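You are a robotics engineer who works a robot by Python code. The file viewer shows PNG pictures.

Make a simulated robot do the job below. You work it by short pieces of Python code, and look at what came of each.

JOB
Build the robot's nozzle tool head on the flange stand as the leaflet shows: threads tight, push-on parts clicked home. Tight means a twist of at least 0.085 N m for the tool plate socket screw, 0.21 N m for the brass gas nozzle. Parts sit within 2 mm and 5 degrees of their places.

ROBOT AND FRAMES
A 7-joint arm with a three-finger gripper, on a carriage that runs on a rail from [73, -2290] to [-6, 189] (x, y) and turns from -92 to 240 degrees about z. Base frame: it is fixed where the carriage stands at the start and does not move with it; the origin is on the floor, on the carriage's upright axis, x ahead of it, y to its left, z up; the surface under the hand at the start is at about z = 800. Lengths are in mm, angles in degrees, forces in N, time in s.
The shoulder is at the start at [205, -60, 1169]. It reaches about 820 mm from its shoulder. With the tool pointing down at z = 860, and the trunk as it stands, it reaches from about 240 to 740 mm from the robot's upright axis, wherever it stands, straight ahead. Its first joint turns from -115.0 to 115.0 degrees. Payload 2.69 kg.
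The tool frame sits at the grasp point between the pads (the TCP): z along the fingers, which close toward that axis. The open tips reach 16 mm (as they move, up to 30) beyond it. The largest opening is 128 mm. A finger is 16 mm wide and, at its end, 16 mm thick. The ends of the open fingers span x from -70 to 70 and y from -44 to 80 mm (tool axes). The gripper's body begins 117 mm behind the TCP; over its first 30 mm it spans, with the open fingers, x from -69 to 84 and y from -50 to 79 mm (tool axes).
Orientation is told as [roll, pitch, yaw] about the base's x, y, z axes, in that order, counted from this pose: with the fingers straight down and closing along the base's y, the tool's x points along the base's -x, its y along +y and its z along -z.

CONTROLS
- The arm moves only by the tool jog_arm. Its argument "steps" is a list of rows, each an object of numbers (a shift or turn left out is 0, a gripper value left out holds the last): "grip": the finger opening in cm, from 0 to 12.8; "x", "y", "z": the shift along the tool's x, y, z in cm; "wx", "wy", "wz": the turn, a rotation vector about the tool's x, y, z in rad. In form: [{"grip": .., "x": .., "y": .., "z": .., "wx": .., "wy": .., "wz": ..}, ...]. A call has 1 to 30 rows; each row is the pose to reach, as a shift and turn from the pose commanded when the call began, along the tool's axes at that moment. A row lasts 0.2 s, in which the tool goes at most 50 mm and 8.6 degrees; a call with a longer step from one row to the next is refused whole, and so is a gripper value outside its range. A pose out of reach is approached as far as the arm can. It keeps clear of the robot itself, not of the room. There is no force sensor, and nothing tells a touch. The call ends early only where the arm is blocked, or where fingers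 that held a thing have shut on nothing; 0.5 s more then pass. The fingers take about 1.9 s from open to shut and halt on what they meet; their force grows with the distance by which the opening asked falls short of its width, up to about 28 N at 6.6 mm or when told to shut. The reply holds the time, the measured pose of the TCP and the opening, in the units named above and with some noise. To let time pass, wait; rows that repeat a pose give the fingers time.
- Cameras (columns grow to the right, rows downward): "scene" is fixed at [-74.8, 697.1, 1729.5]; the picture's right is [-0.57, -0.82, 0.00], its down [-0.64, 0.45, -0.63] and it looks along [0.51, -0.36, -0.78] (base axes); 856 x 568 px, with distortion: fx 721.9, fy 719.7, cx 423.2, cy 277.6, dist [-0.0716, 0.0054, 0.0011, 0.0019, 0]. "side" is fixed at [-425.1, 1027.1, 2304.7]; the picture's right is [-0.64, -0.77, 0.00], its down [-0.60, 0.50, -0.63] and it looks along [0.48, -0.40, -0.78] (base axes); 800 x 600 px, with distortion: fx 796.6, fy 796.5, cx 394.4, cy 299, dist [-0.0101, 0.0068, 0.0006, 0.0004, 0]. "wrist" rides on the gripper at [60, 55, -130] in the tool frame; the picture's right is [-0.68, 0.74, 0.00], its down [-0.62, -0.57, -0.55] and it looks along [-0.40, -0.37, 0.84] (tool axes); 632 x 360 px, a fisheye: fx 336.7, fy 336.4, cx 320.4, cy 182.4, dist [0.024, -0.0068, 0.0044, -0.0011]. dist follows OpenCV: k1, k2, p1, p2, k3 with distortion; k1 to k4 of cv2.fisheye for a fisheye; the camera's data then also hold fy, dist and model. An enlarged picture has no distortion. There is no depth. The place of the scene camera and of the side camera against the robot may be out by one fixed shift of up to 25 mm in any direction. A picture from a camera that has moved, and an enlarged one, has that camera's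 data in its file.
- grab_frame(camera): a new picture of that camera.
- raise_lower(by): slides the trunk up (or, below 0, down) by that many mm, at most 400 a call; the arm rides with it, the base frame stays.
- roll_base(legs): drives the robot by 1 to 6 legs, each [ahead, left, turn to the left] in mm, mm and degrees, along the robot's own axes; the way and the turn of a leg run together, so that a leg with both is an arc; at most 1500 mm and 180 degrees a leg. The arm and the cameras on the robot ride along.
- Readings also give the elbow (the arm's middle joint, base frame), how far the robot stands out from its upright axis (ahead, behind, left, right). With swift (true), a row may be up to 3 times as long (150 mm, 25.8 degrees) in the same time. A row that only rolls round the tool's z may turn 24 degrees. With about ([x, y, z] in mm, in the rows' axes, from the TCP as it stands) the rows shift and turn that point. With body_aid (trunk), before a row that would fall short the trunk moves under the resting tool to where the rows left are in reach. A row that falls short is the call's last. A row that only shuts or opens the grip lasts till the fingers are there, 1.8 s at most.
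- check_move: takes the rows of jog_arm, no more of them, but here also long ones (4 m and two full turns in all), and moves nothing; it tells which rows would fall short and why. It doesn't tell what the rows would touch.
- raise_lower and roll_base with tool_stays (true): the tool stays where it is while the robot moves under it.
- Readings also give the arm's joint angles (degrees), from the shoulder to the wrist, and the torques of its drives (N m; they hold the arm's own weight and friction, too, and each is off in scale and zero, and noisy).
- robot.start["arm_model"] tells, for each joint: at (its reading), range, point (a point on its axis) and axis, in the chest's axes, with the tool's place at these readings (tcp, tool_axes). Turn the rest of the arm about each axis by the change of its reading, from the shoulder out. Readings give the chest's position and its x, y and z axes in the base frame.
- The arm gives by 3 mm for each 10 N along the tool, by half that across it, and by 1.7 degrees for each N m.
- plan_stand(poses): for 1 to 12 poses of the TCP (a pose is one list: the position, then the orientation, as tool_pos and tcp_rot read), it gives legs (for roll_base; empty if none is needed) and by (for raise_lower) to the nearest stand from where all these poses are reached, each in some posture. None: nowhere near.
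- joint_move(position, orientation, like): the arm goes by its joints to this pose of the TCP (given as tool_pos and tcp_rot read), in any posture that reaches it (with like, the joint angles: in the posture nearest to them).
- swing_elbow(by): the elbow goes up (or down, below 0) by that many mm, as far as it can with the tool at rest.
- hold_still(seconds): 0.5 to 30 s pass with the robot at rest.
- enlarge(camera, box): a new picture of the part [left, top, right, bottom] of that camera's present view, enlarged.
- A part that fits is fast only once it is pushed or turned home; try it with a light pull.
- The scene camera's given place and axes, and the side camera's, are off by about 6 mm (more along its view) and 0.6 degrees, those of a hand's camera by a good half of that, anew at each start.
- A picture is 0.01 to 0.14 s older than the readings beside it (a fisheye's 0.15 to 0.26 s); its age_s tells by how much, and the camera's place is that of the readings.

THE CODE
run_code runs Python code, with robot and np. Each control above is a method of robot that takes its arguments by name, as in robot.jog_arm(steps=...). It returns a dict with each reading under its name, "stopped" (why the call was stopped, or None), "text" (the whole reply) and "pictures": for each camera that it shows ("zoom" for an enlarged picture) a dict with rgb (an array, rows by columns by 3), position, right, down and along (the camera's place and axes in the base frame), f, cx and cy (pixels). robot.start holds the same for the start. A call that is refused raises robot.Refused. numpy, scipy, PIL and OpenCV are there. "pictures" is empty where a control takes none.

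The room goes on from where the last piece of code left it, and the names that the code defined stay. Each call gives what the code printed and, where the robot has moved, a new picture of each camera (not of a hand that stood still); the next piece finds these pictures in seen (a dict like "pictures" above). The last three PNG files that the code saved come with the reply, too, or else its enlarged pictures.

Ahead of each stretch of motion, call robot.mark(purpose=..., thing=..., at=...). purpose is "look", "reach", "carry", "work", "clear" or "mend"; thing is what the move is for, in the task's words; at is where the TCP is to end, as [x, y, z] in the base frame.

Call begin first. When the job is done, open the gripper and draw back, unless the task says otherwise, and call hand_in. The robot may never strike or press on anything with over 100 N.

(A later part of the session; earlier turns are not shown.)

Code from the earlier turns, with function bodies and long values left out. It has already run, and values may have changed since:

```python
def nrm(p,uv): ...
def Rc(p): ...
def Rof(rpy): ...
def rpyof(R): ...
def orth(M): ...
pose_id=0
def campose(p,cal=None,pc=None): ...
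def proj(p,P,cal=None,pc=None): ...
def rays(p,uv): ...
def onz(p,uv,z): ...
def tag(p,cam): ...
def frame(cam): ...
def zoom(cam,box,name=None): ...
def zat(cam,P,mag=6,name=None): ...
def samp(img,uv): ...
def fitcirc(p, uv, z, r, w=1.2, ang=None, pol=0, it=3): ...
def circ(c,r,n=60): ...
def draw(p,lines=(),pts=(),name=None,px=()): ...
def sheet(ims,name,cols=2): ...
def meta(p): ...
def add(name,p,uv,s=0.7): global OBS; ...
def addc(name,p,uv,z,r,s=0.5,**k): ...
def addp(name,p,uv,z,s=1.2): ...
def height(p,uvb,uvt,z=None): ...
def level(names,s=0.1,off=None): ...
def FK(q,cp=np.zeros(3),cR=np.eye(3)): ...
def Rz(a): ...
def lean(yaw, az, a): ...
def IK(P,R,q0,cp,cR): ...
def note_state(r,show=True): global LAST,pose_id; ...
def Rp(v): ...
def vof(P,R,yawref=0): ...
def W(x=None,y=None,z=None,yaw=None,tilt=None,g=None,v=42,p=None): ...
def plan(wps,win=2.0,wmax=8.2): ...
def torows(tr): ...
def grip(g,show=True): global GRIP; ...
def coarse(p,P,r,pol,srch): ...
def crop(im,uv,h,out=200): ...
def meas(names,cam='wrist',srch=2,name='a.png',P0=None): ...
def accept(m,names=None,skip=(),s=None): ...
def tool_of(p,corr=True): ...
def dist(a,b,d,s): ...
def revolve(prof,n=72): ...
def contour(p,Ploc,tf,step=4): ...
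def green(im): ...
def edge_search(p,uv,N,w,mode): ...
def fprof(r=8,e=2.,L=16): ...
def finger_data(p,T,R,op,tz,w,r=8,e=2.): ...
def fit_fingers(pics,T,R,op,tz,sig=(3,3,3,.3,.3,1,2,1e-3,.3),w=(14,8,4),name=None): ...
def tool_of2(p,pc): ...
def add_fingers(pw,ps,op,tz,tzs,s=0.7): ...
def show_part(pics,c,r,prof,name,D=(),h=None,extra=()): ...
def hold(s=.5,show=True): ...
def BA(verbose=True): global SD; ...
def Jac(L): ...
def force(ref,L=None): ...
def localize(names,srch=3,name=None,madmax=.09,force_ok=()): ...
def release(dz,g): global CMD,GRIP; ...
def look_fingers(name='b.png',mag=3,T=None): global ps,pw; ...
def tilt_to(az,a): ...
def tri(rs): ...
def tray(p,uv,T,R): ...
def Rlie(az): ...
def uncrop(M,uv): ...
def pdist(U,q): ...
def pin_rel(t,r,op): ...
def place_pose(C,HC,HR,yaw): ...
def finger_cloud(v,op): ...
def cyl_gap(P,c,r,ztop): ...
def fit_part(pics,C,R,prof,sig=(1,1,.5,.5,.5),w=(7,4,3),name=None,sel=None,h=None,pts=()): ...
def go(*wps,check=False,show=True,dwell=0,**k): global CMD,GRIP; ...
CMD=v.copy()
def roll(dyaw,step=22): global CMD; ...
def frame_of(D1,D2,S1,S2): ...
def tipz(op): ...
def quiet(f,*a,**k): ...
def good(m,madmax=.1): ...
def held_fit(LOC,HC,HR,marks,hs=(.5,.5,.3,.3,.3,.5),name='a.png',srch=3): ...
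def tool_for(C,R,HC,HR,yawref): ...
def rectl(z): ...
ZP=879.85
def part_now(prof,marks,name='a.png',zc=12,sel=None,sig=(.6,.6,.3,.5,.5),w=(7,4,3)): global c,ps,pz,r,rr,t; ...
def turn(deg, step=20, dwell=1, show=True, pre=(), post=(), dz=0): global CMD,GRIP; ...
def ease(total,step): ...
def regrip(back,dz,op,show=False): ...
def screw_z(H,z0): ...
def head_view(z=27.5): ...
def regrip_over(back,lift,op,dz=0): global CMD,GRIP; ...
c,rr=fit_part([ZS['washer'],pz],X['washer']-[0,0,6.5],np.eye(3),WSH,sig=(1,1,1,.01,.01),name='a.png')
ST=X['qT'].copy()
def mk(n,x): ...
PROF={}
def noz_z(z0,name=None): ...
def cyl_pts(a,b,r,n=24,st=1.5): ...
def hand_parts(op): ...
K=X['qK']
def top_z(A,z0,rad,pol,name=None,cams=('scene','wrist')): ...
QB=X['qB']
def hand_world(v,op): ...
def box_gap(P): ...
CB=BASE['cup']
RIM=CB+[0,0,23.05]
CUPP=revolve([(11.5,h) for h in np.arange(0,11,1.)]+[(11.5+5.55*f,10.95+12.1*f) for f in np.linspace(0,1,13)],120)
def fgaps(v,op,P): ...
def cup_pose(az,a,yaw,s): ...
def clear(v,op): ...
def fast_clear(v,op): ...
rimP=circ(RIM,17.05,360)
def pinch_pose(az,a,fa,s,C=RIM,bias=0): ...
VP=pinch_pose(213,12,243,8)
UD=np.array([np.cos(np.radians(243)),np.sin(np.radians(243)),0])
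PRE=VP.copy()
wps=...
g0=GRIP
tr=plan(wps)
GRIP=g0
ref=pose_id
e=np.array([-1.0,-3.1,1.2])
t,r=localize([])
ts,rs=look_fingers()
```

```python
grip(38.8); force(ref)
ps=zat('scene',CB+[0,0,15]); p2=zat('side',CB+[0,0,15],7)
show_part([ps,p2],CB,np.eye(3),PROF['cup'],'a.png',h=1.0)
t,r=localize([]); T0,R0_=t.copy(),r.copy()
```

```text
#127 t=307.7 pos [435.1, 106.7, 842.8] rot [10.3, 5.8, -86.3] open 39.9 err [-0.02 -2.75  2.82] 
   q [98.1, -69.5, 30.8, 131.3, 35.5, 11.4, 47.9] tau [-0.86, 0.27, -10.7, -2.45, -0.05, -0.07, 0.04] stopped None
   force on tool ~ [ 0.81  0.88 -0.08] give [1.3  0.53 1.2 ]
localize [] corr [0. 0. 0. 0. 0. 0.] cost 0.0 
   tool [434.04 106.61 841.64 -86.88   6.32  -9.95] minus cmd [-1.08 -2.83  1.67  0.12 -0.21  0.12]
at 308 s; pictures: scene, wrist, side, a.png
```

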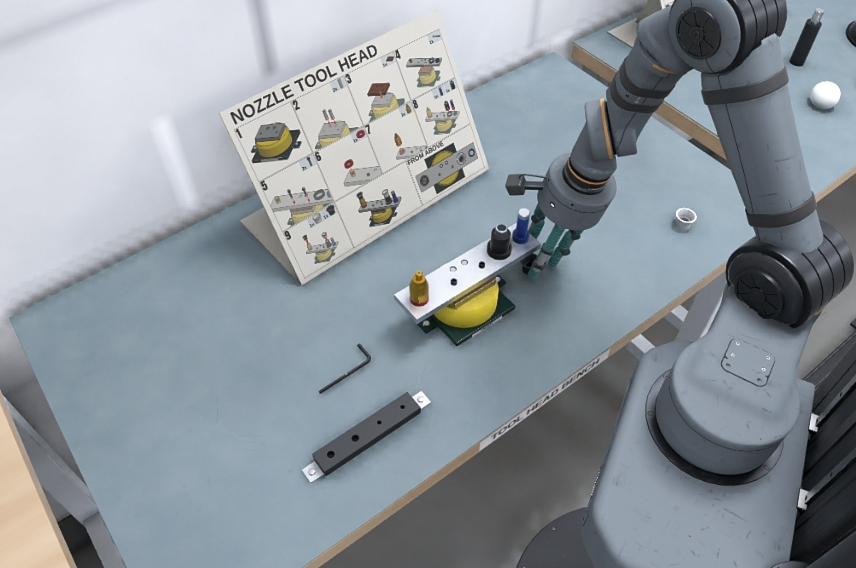

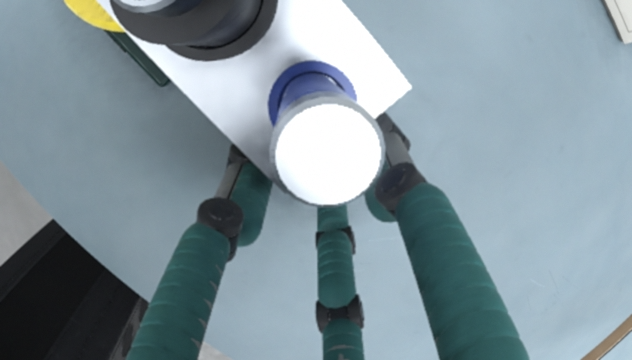

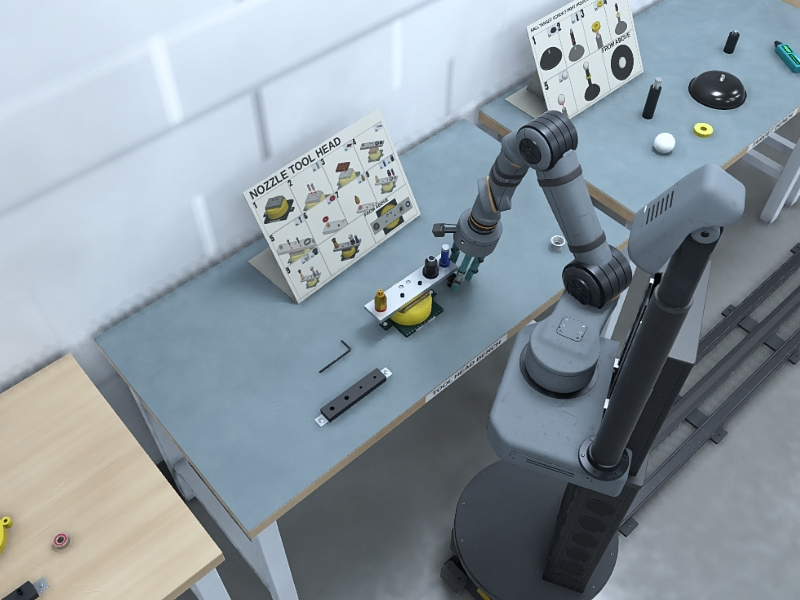

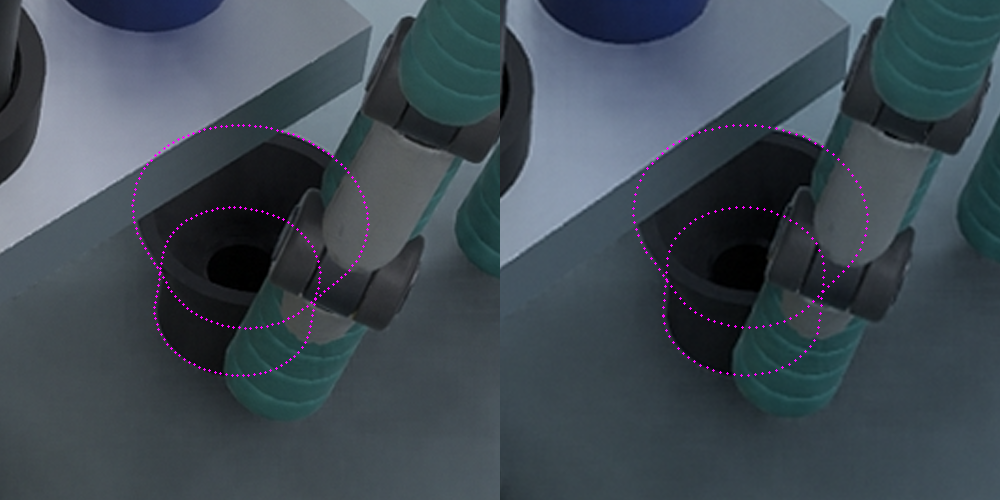

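```python
D=np.array([-9.,-48,0]); c0=CMD.copy()
wps=[W(p=c0[:3]+UD*9,z=c0[2]+3,v=6),W(p=c0[:3]+D*.88,z=c0[2]+3,v=12),W(p=c0[:3]+D,z=c0[2]+.1,v=5)]
for v in plan(wps)[:5]:
    w=v[:6].copy(); w[:3]+=T0-c0[:3]; print({k:round(float(x),1) for k,x in clear(w,40).items()})
print('regrip',clear(np.r_[RIM+D+[0,0,18],-87,0,0],50))
robot.mark(purpose='carry',thing='black cup',at=[float(x) for x in T0+D])
go(*wps,dwell=2); force(ref)
HC=(CB-T0)@R0_; HR=R0_.T
part_now(PROF['cup'],[],sig=(1.5,1.5,1,2,2)); ts,rs=look_fingers()
```

```text
{'plate': 5.6, 'ring': 16.4, 'rod': 19.8, 'body': 42.0, 'table': 6.8}
{'plate': 7.2, 'ring': 20.2, 'rod': 23.5, 'body': 44.0, 'table': 8.1}
{'plate': 9.4, 'ring': 27.9, 'rod': 31.1, 'body': 46.7, 'table': 9.2}
{'plate': 14.2, 'ring': 38.4, 'rod': 38.1, 'body': 49.8, 'table': 9.4}
{'plate': 21.2, 'ring': 47.4, 'rod': 39.6, 'body': 54.2, 'table': 9.3}
regrip {'plate': np.float64(10.842389318274716), 'ring': np.float64(29.594712723230078), 'rod': np.float64(20.259002877038792), 'body': np.float64(33.63479058579513), 'table': np.float64(10.945141266335213)}
#128 t=309.8 pos [425.6, 60.1, 842.1] rot [10.2, 5.8, -86.3] open 39.8 err [-0.52 -1.35  2.02] 
   q [101.2, -63.6, 30.9, 131.0, 37.0, 13.7, 36.5] tau [-0.73, 0.35, -10.88, -2.57, -0.02, -0.12, 0.08] stopped None
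   force on tool ~ [ 0.89  0.91 -0.62] give [0.8  1.93 0.4 ]
localize [] corr [0. 0. 0. 0. 0. 0.] cost 0.0 
   tool [424.24  59.39 841.95 -86.9    6.31  -9.96] minus cmd [-1.88 -2.05  1.87  0.1  -0.23  0.11]
part at [434.37  74.26 799.04] tilt [ 0.77 -0.59] mad 0.25 n 564
   in hand [ 9.84  2.97 45.38]
fingers dx [ 0.42  0.14  0.08  0.01 -0.01 -0.05 -0.29  0.   -0.24] mad px 0.22 57
scene says tool [424.66  59.53 842.03 -86.95   6.3   -9.98] op 39.5  wrist says [424.24  59.39 841.95]
at 310 s; pictures: scene, wrist, side, a.png, b.png
```

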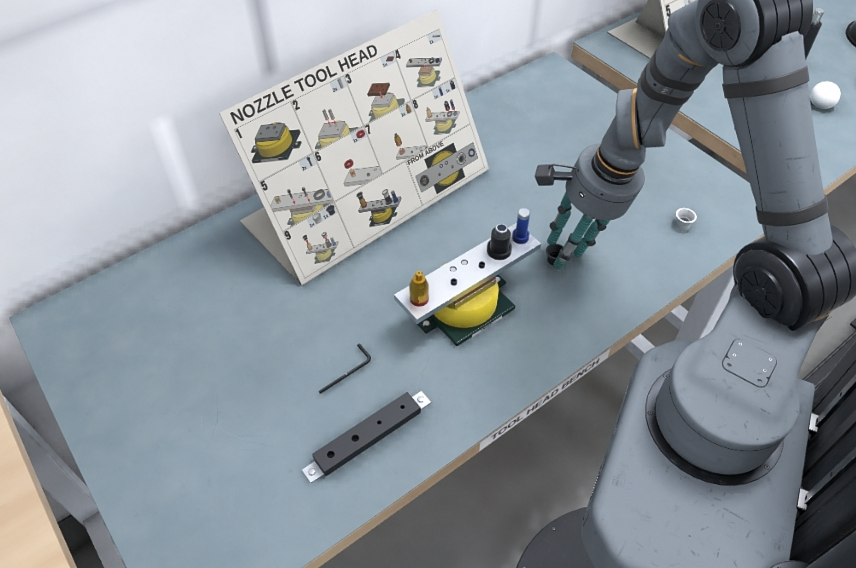

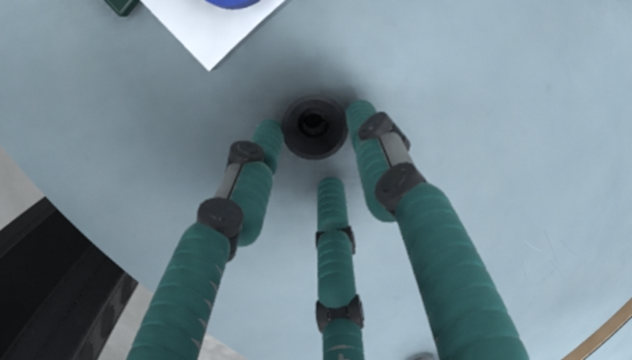

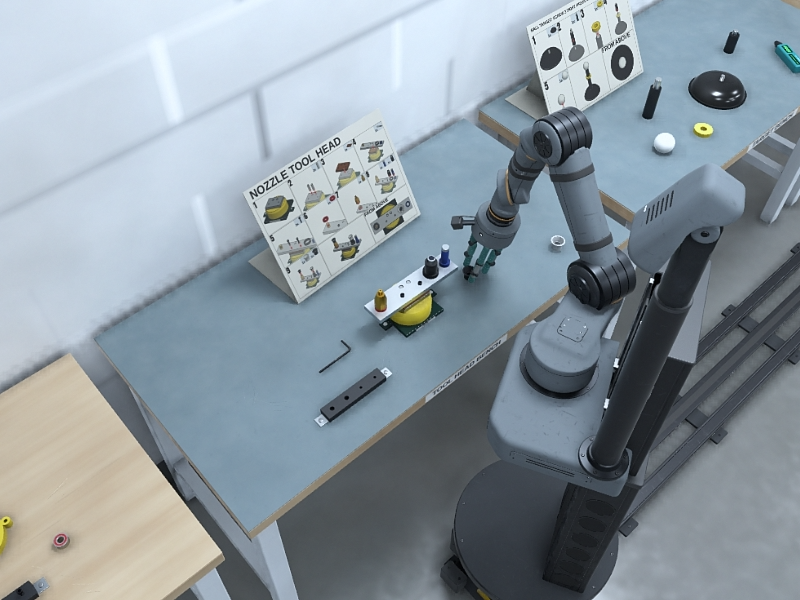

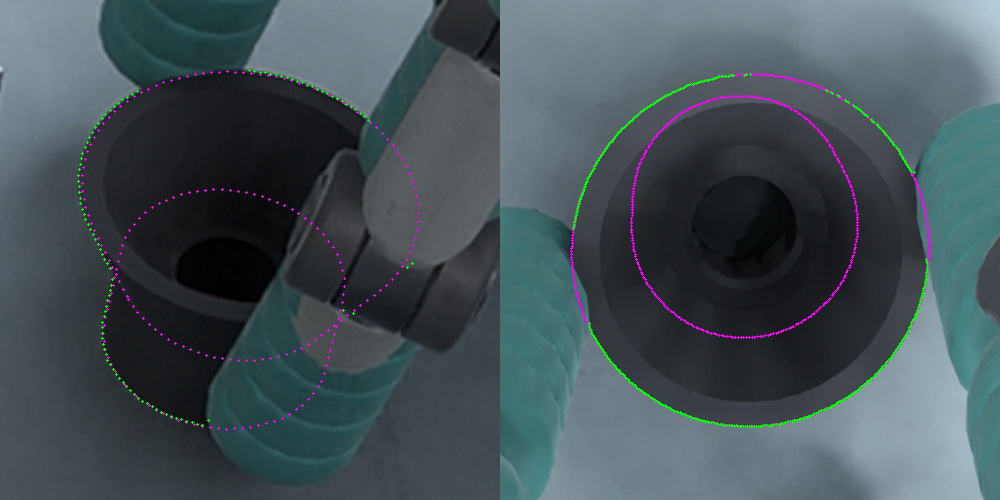

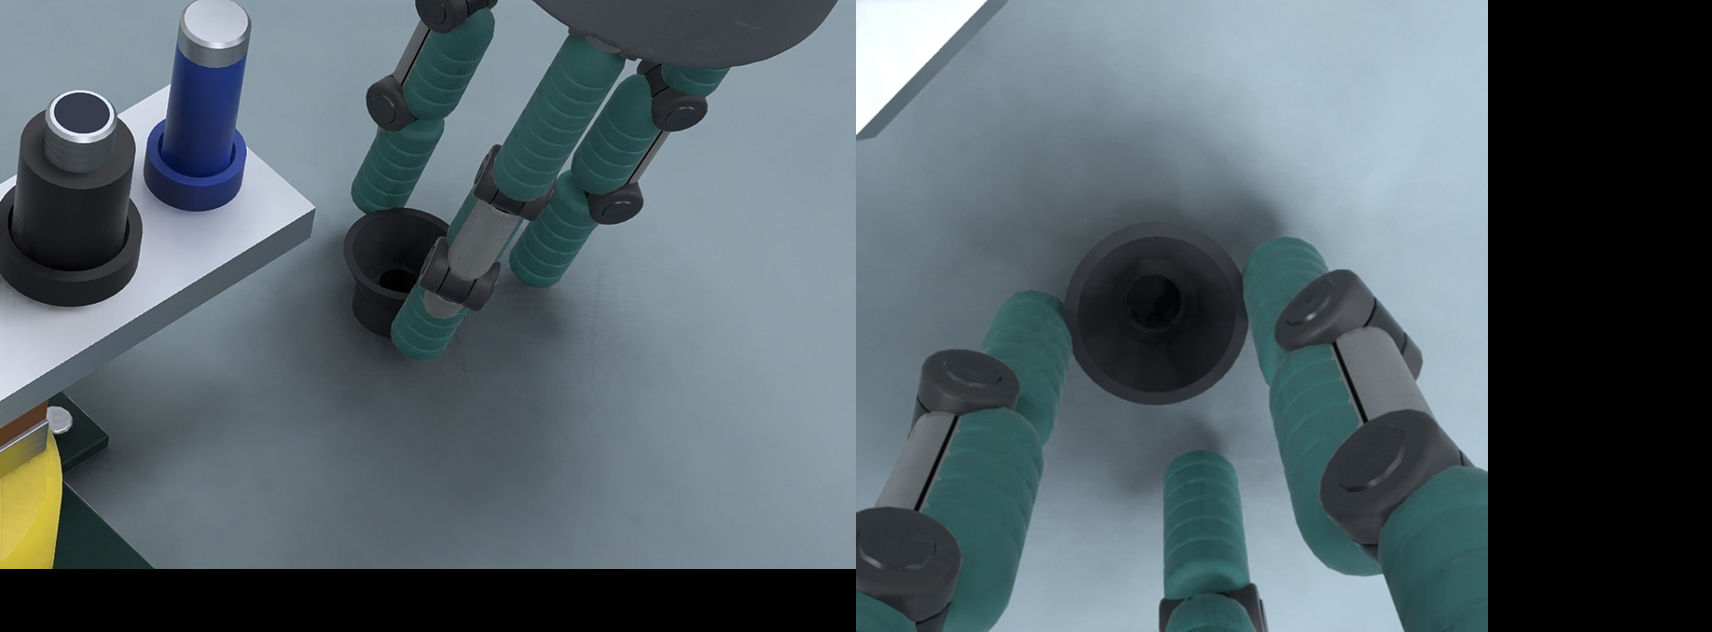

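```python
CB2=np.r_[(c+rr[:,2]*12)[:2]+[.1,0],799.05]; e=np.array([-1.0,-2.5,1.9])
wps=[W(p=CB2-e,z=840.5-e[2],tilt=(.1,-.1),v=4.5)]
g0=GRIP; GRIP=50; tr=plan(wps); GRIP=g0
for v in tr:
    w=v[:6].copy(); w[:3]+=e; cl=clear(w,50); fg=fgaps(w,50,CUPP+CB2)[:,0]; print({k:round(float(x),1) for k,x in cl.items()},fg); assert min(cl.values())>4 and fg.min()>2.5
robot.mark(purpose='reach',thing='black cup',at=[CB2[0],CB2[1],840.5])
grip(50); go(*wps,dwell=2)
t,r=localize([]); ts,rs=look_fingers()
pz=zat('wrist',CB2+[0,0,12]); ps=zat('scene',CB2+[0,0,12]); c,rr=fit_part([ps,pz],CB2,np.eye(3),PROF['cup'],sig=(1,1,.2,.1,.1),name='a.png')
```

```text
{'plate': 29.0, 'ring': 54.6, 'rod': 37.5, 'body': 57.5, 'table': 6.2} [ 4.68 21.17  3.  ]
{'plate': 25.5, 'ring': 49.7, 'rod': 33.8, 'body': 51.9, 'table': 7.1} [ 4.83 18.61  3.59]
{'plate': 20.7, 'ring': 43.2, 'rod': 29.4, 'body': 44.9, 'table': 8.4} [ 5.44 15.07  4.72]
{'plate': 16.0, 'ring': 36.6, 'rod': 25.9, 'body': 39.0, 'table': 9.8} [ 6.51 11.49  6.19]
{'plate': 12.9, 'ring': 31.9, 'rod': 22.2, 'body': 34.9, 'table': 10.9} [7.58 8.83 7.49]
{'plate': 11.6, 'ring': 30.2, 'rod': 20.8, 'body': 33.7, 'table': 11.2} [7.98 7.91 7.96]
#129 t=310.7 pos [425.6, 58.6, 842.0] rot [10.2, 5.8, -86.3] open 50.6 err [-0.52 -2.85  1.92] 
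   q [101.0, -63.2, 30.9, 130.9, 36.7, 13.7, 36.6] tau [-0.29, -0.21, -10.71, -2.54, 0.05, -0.1, 0.01] stopped None
#130 t=312.4 pos [435.4, 73.8, 841.4] rot [-0.1, -0.2, -86.9] open 50.6 err [ 0.05 -2.8   2.8 ] 
   q [71.8, -34.3, 29.0, 133.3, -5.7, 20.5, 74.6] tau [-0.86, -0.33, -10.25, -2.12, -0.13, -0.14, 0.05] stopped None
localize [] corr [0. 0. 0. 0. 0. 0.] cost 0.0 
   tool [433.35  73.67 841.72 -86.85  -0.04  -0.03] minus cmd [-2.   -2.92  3.12  0.15 -0.14  0.07]
fingers dx [ 0.47  0.48 -0.11 -0.    0.   -0.09 -0.13  0.   -0.21] mad px 0.23 63
scene says tool [433.82  74.15 841.61 -86.94  -0.04  -0.03] op 50.5  wrist says [433.35  73.67 841.72]
part at [434.49  73.57 799.41] tilt [ 0.04 -0.04] mad 0.25 n 726
at 312 s; pictures: scene, wrist, side, b.png, a.png
```

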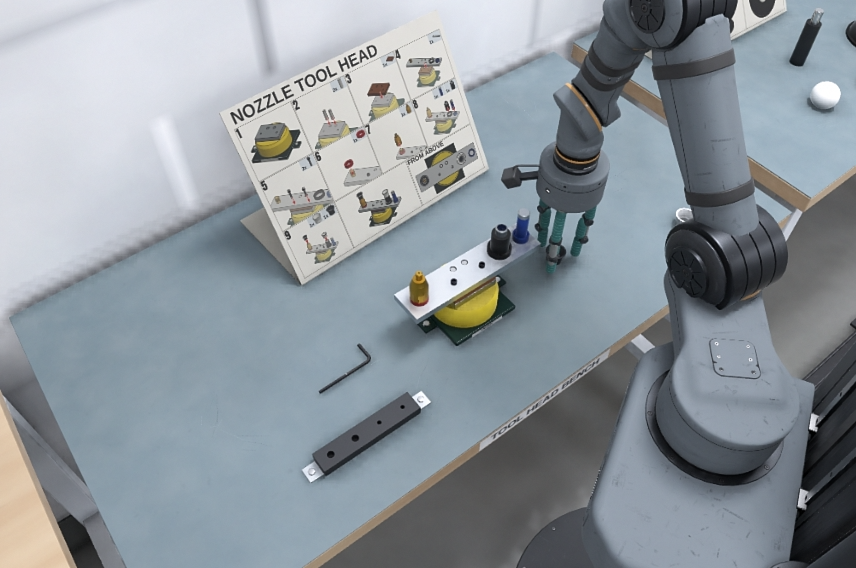

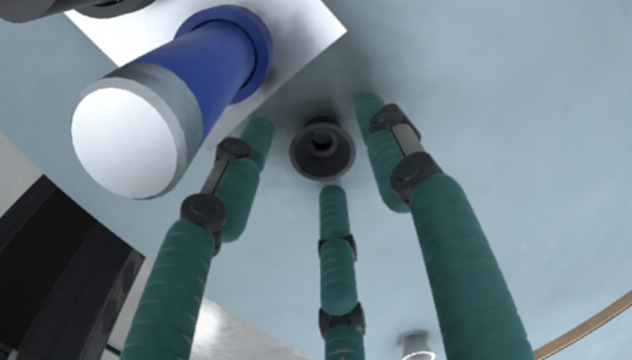

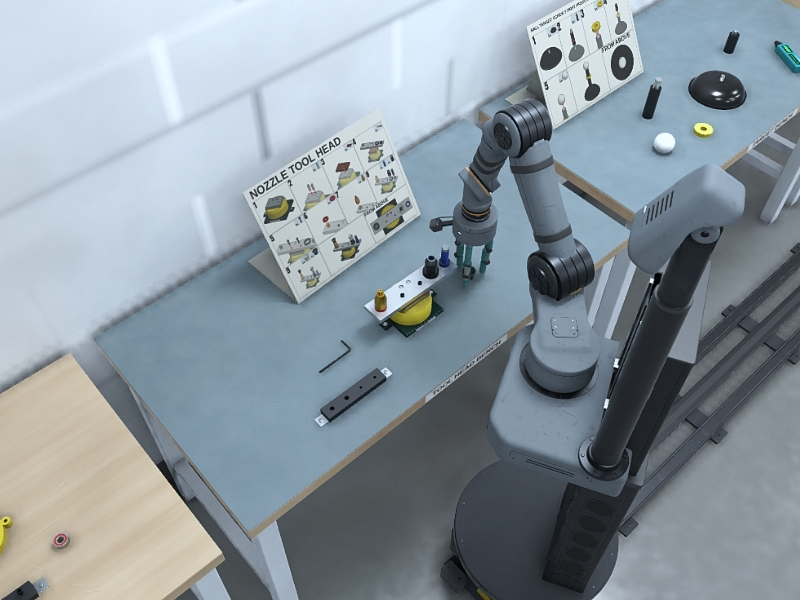

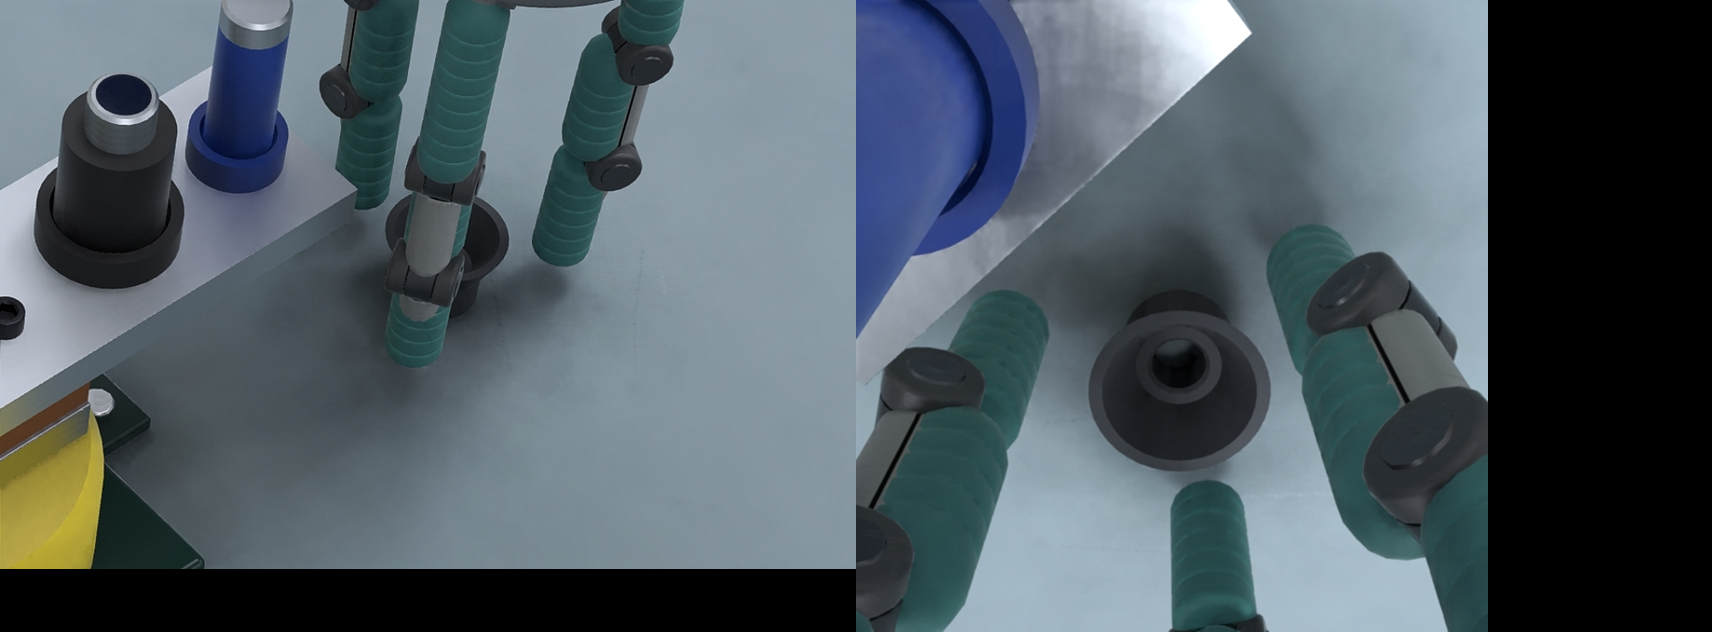

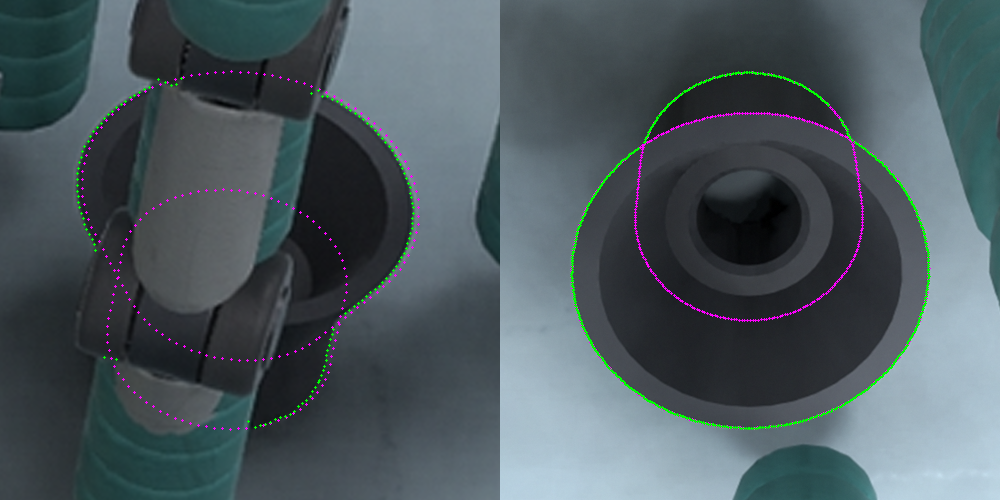

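```python
grip(0)
t,r=localize([]); HC=np.array([0,0,t[2]-799.3]); HR=r.T
part_now(PROF['cup'],[],sig=(1,1,.5,1.5,1.5))
```

```text
#131 t=313.4 pos [435.3, 74.0, 841.4] rot [-0.1, -0.2, -86.8] open 32.7 err [-0.05 -2.6   2.8 ] 
   q [71.8, -34.4, 29.0, 133.3, -5.8, 20.5, 74.6] tau [-0.3, -0.03, -10.26, -2.24, -0.05, -0.05, -0.02] stopped None
localize [] corr [0. 0. 0. 0. 0. 0.] cost 0.0 
   tool [433.28  73.91 841.64 -86.81  -0.06  -0.03] minus cmd [-2.06 -2.69  3.04  0.19 -0.16  0.07]
localize [] corr [0. 0. 0. 0. 0. 0.] cost 0.0 
   tool [433.28  73.91 841.64 -86.81  -0.06  -0.03] minus cmd [-2.06 -2.69  3.04  0.19 -0.16  0.07]
part at [433.38  74.32 799.62] tilt [0.63 0.22] mad 0.24 n 410
   in hand [ 0.45  0.1  42.02]
at 313 s; pictures: scene, wrist, side, a.png
```

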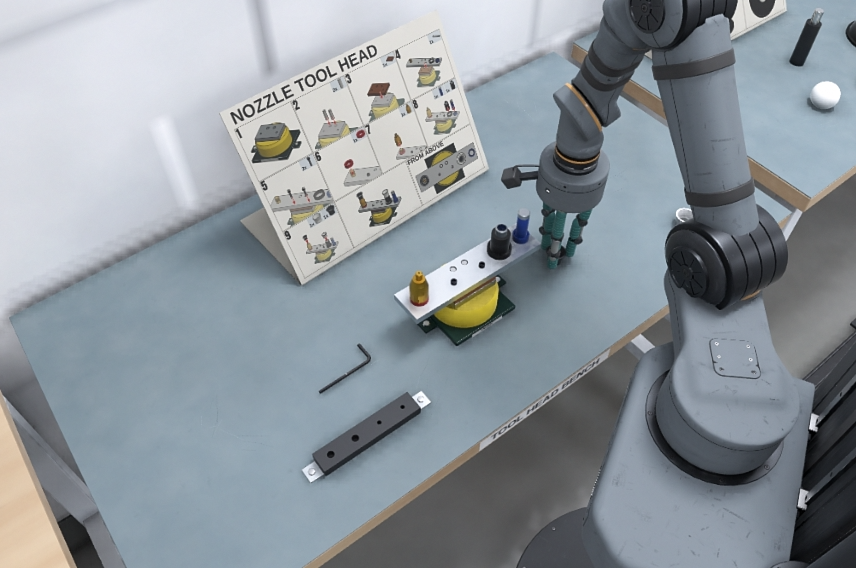

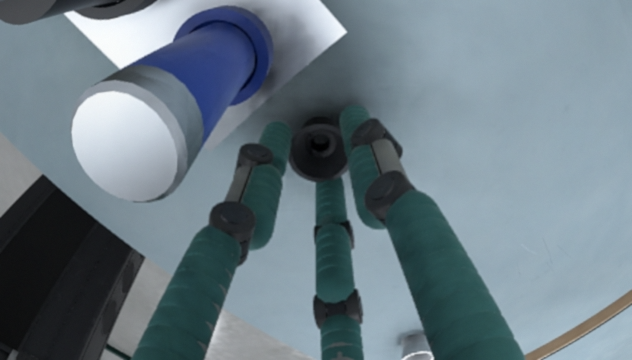

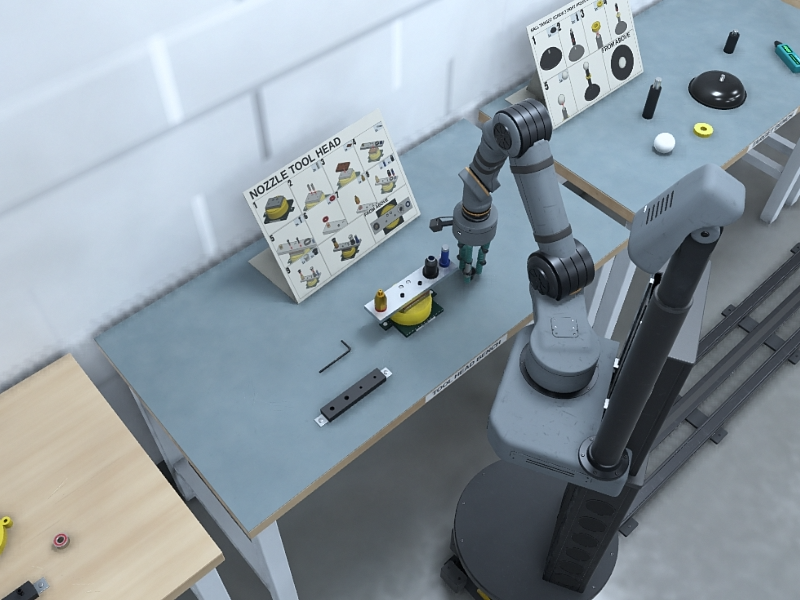

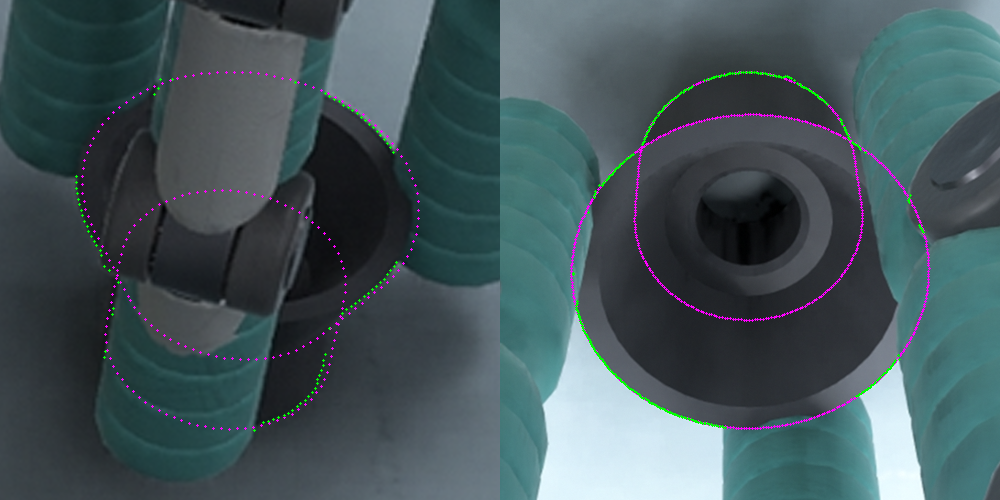

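```python
HC=(c-t)@r; HR=r.T@rr; NT=ZP+7.6+51.85; e=np.array([-.7,-2.7,1.9])
wps=[W(x=428,y=64,z=900,v=26),W(x=424,y=72,z=985,yaw=-98,v=34),W(x=428,y=125,z=1018,yaw=-106,v=36),W(x=446,y=300,z=1015,yaw=-122,v=38),W(p=ST[:2]-e[:2],z=1008,v=22),W(z=NT+5.5+42-e[2],v=11)]
for v in plan(wps):
    w=v[:6].copy(); w[:3]+=e; cl=clear(w,33); P=CUPP+w[:3]-[0,0,42]
    g=min(box_gap(P),cyl_gap(P,QB,13,938),cyl_gap(P,K,19,932)); assert min(cl.values())>10 and g>15,(v,cl,g)
robot.mark(purpose='carry',thing='black cup',at=[ST[0],ST[1],NT-12+42])
go(*wps,dwell=2); ref=pose_id
part_now(PROF['cup'],['qD1','qD2','body','bar1','bar2','bar3','bar4'],sig=(.7,.7,.4,1.5,1.5)); ts,rs=look_fingers(); print(ST,NT)
```

```text
#132 t=317.5 pos [450.6, 341.0, 987.2] rot [-0.1, 0.0, -122.0] open 32.2 err [0.92 0.3  2.3 ] 
   q [30.4, -27.4, 7.2, 119.9, -16.6, 62.0, 132.0] tau [-0.51, -0.12, -8.2, -4.62, -0.11, 0.02, 0.02] stopped None
localize ['qD1', 'qD2', 'body', 'bar1', 'bar2', 'bar3', 'bar4'] corr [-0.1  -0.28 -0.53  0.    0.03 -0.07] cost 7.3 
   tool [ 450.25  339.47  985.69 -122.06    0.05    0.13] minus cmd [ 0.57 -1.22  0.79 -0.06 -0.05  0.23]
part at [450.39 339.77 943.65] tilt [ 0.77 -0.19] mad 0.24 n 462
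   in hand [ 0.35  0.06 42.03]
fingers dx [ 0.07  0.11 -0.11  0.   -0.   -0.06 -0.46  0.   -0.38] mad px 0.28 90
scene says tool [ 450.32  339.58  985.58 -122.11    0.05    0.13] op 30.9  wrist says [450.25 339.47 985.69]
[448.98 338.   897.4 ] 939.3000000000001
at 318 s; pictures: scene, wrist, side, a.png, b.png
```

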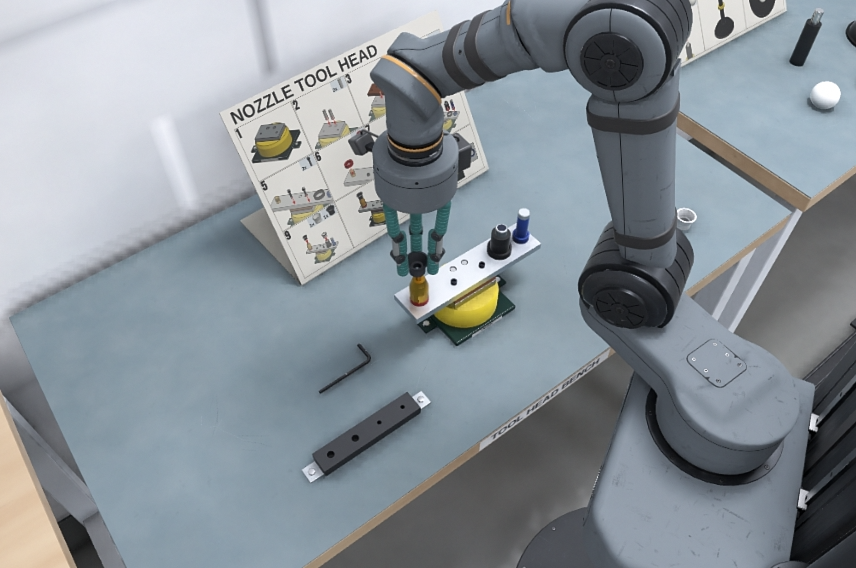

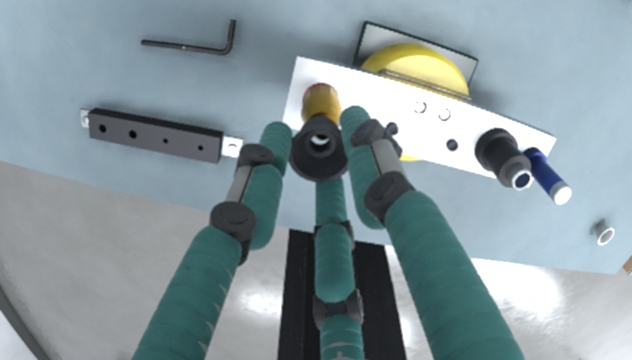

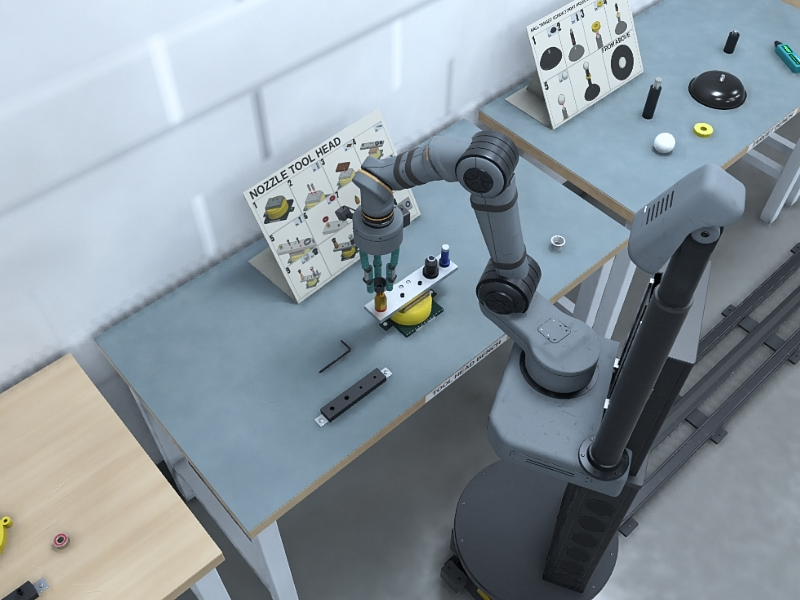

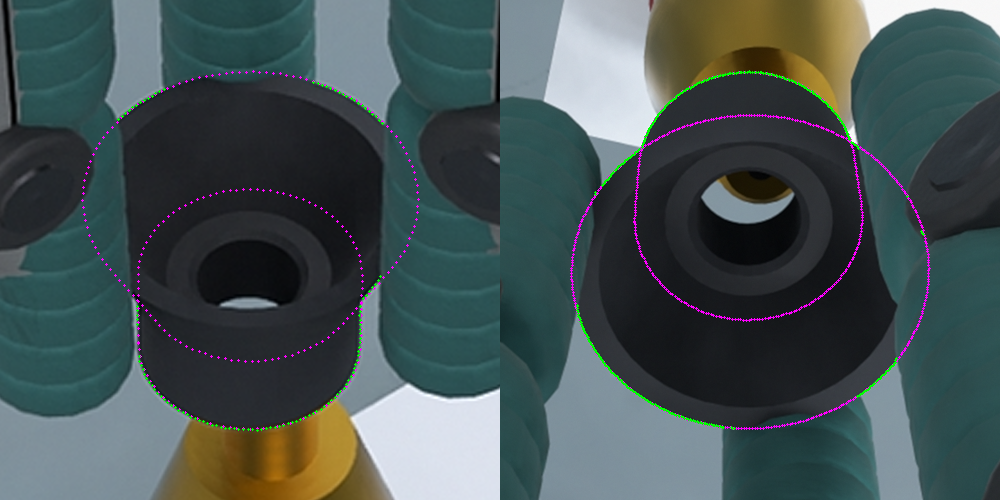

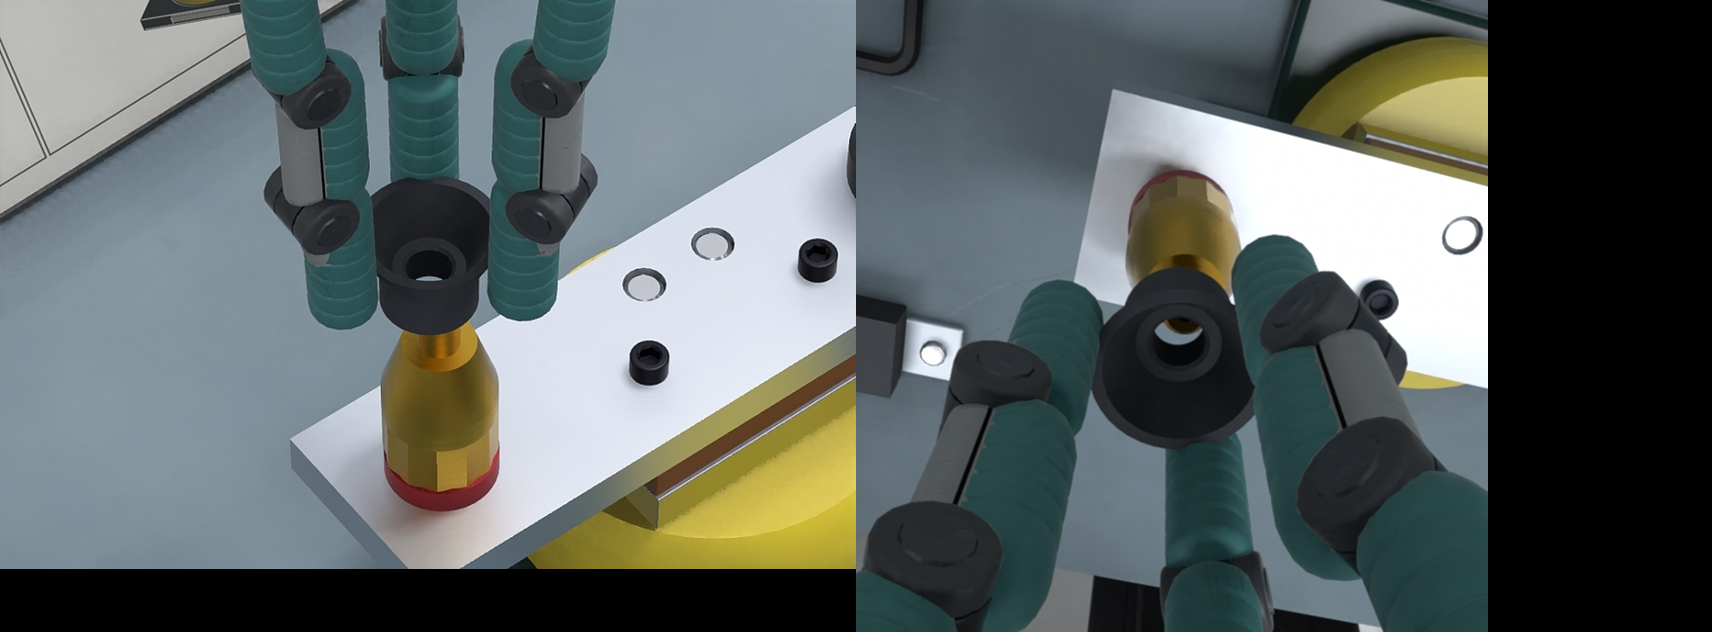

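```python
HC=(c-t)@r; HR=r.T@rr; MK=['qD1','qD2','body','bar1','bar2','bar3','bar4']
go(W(x=CMD[0]-.65,y=CMD[1]-.7,z=CMD[2]-2,v=2.5),W(z=CMD[2]-9,v=3),dwell=2)
force(ref); part_now(PROF['cup'],MK,sig=(.7,.7,.4,1.5,1.5))
```

```text
#133 t=319.2 pos [449.7, 338.9, 980.0] rot [-0.1, 0.0, -121.9] open 32.2 err [ 0.67 -1.1   4.1 ] 
   q [30.5, -27.3, 7.8, 121.3, -15.9, 59.6, 132.6] tau [-0.46, -0.13, -8.16, -4.83, -0.07, 0.0, 0.01] stopped None
   force on tool ~ [-0.09 -0.21 -0.4 ] give [-0.25 -1.4   1.8 ]
localize ['qD1', 'qD2', 'body', 'bar1', 'bar2', 'bar3', 'bar4'] corr [ 1.29  0.26  0.21  0.    0.04 -0.07] cost 10.5 
   tool [ 449.33  337.77  978.   -122.02    0.1     0.05] minus cmd [ 0.3  -2.22  2.1  -0.02  0.    0.15]
part at [449.55 338.15 936.  ] tilt [ 0.92 -0.17] mad 0.25 n 454
   in hand [ 0.4   0.06 42.  ]
at 319 s; pictures: scene, wrist, side, a.png
```

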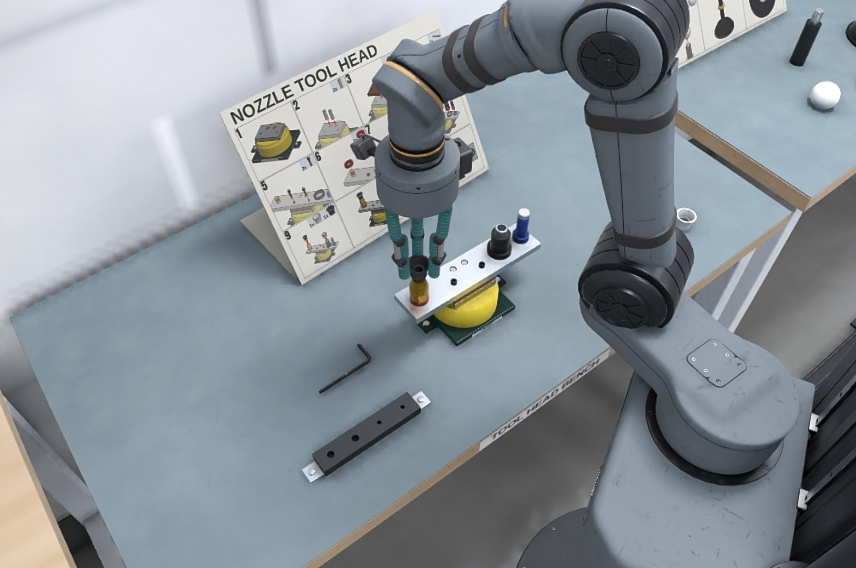

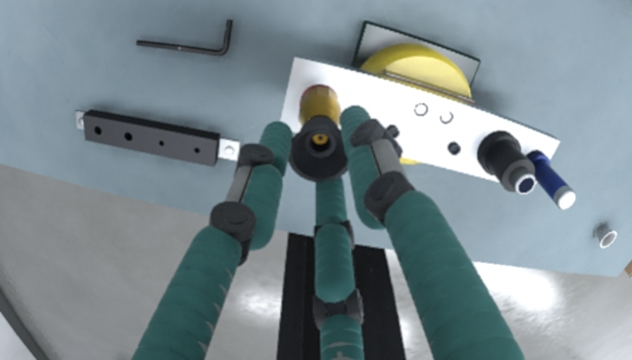

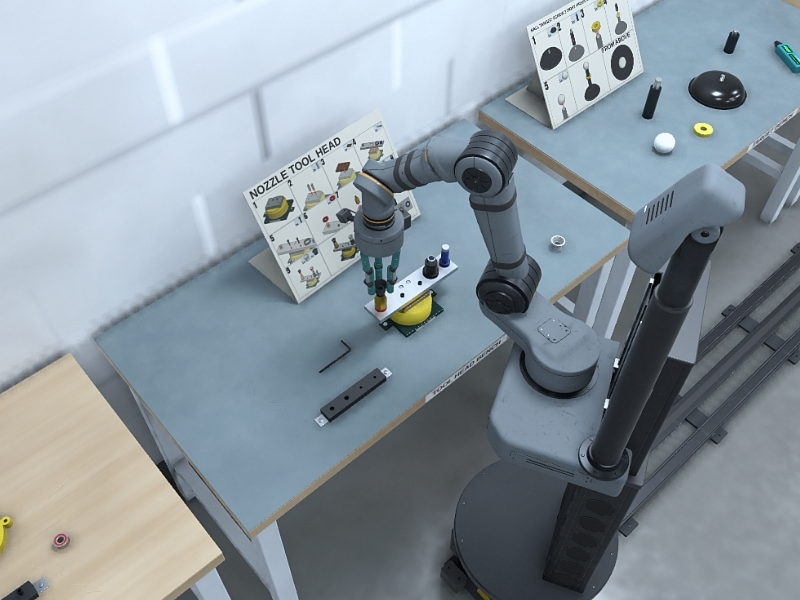

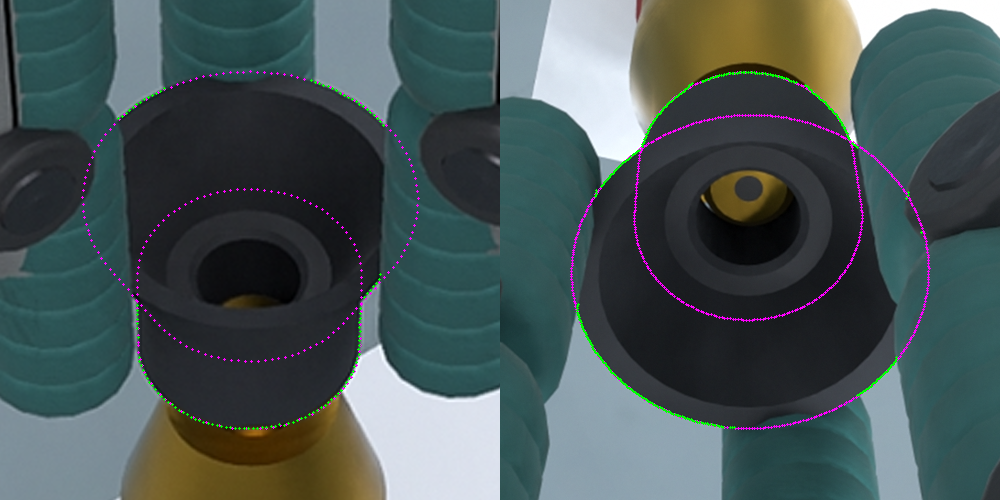

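```python
robot.mark(purpose='work',thing='black cup',at=[ST[0],ST[1],NT-12+42])
go(W(x=CMD[0]-.25,z=CMD[2]-13.8,v=3),dwell=2)
force(ref); part_now(PROF['cup'],MK,sig=(.7,.7,1.5,1.5,1.5)); print('above shoulder',c[2]-(NT-12))
```

```text
#134 t=321.1 pos [448.9, 337.8, 969.1] rot [0.2, 0.2, -121.8] open 32.2 err [ 0.12 -2.2   7.  ] 
   q [30.4, -27.1, 8.7, 122.9, -15.0, 56.3, 133.6] tau [0.04, 0.02, -3.55, -0.68, 0.06, 0.21, 0.03] stopped None
   force on tool ~ [ 0.87 -0.01 17.64] give [-0.8 -2.5  4.7]
localize ['qD1', 'qD2', 'body', 'bar1', 'bar2', 'bar3', 'bar4'] corr [-0.74  0.31 -1.    0.07  0.12 -0.05] cost 12.3 
   tool [ 449.22  337.84  968.9  -121.95    0.12   -0.3 ] minus cmd [ 0.44 -2.15  6.8   0.05  0.02 -0.2 ]
part at [449.4  337.95 926.98] tilt [ 0.28 -0.12] mad 0.02 n 465
   in hand [-0.   -0.05 41.92]
above shoulder -0.3174017101831623
at 321 s; pictures: scene, wrist, side, a.png
```

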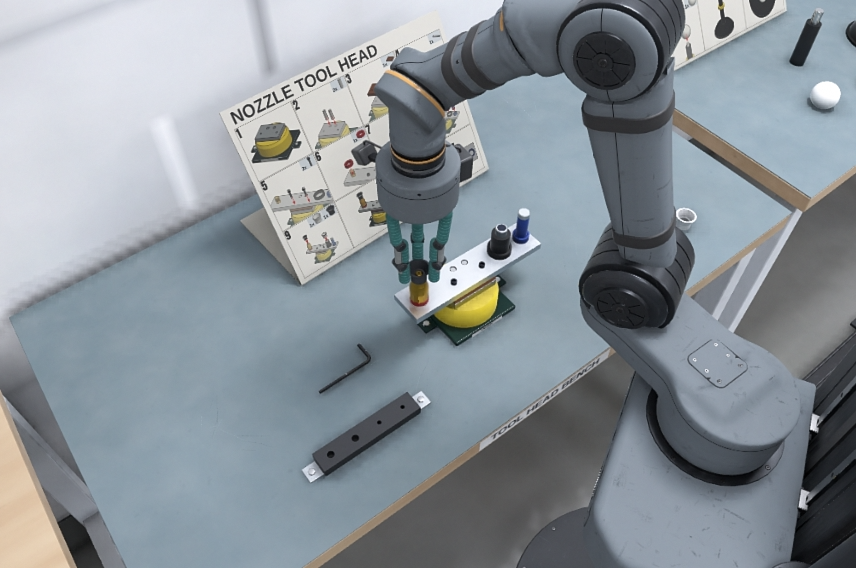

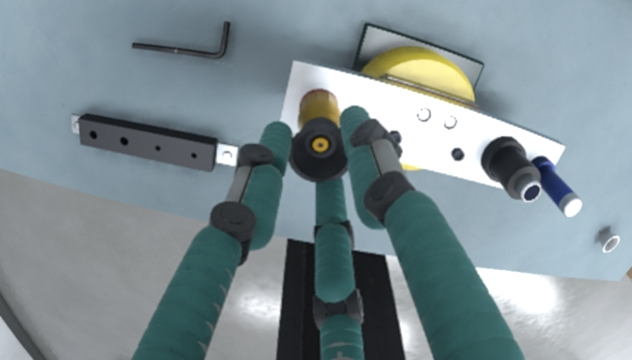

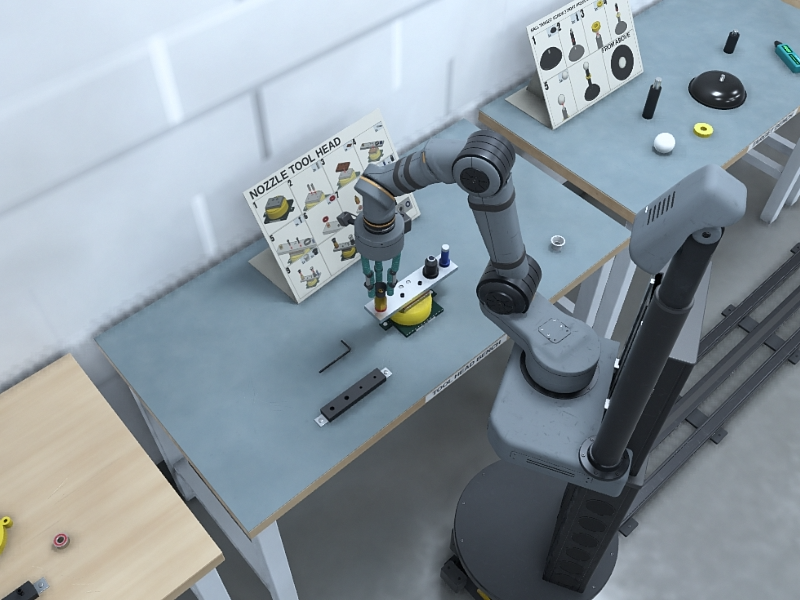

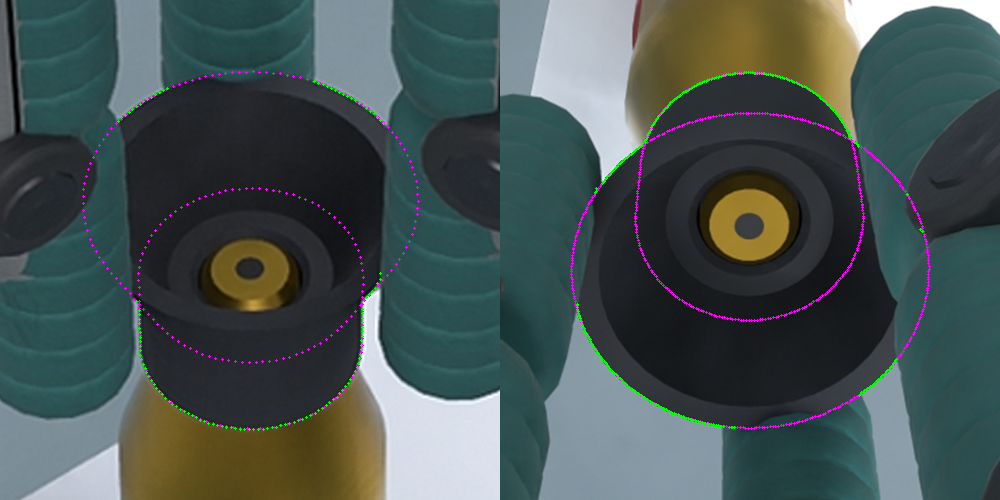

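```python
go(W(z=CMD[2]+6.7,v=4),dwell=2)
force(ref); part_now(PROF['cup'],MK,sig=(.7,.7,1.5,1.5,1.5)); print('above shoulder',c[2]-(NT-12))
```

```text
#135 t=322.4 pos [449.0, 337.8, 969.1] rot [0.1, 0.2, -121.8] open 32.2 err [ 0.22 -2.2   0.3 ] 
   q [30.3, -27.1, 8.3, 123.1, -15.1, 56.4, 133.6] tau [-0.08, -0.27, -7.93, -3.56, 0.16, 0.76, 0.0] stopped None
   force on tool ~ [ 3.05  0.43 -0.56] give [-0.7 -2.5 -2. ]
localize ['qD1', 'qD2', 'body', 'bar1', 'bar2', 'bar3', 'bar4'] corr [-0.71  0.21 -1.06  0.08  0.11 -0.06] cost 11.5 
   tool [ 449.28  337.89  968.86 -121.97    0.1    -0.24] minus cmd [ 0.5  -2.1   0.06  0.03 -0.   -0.14]
part at [449.4  337.94 926.99] tilt [ 0.14 -0.  ] mad 0.24 n 467
   in hand [-0.05 -0.04 41.87]
above shoulder -0.311411349880359
at 322 s; pictures: scene, wrist, side, a.png
```

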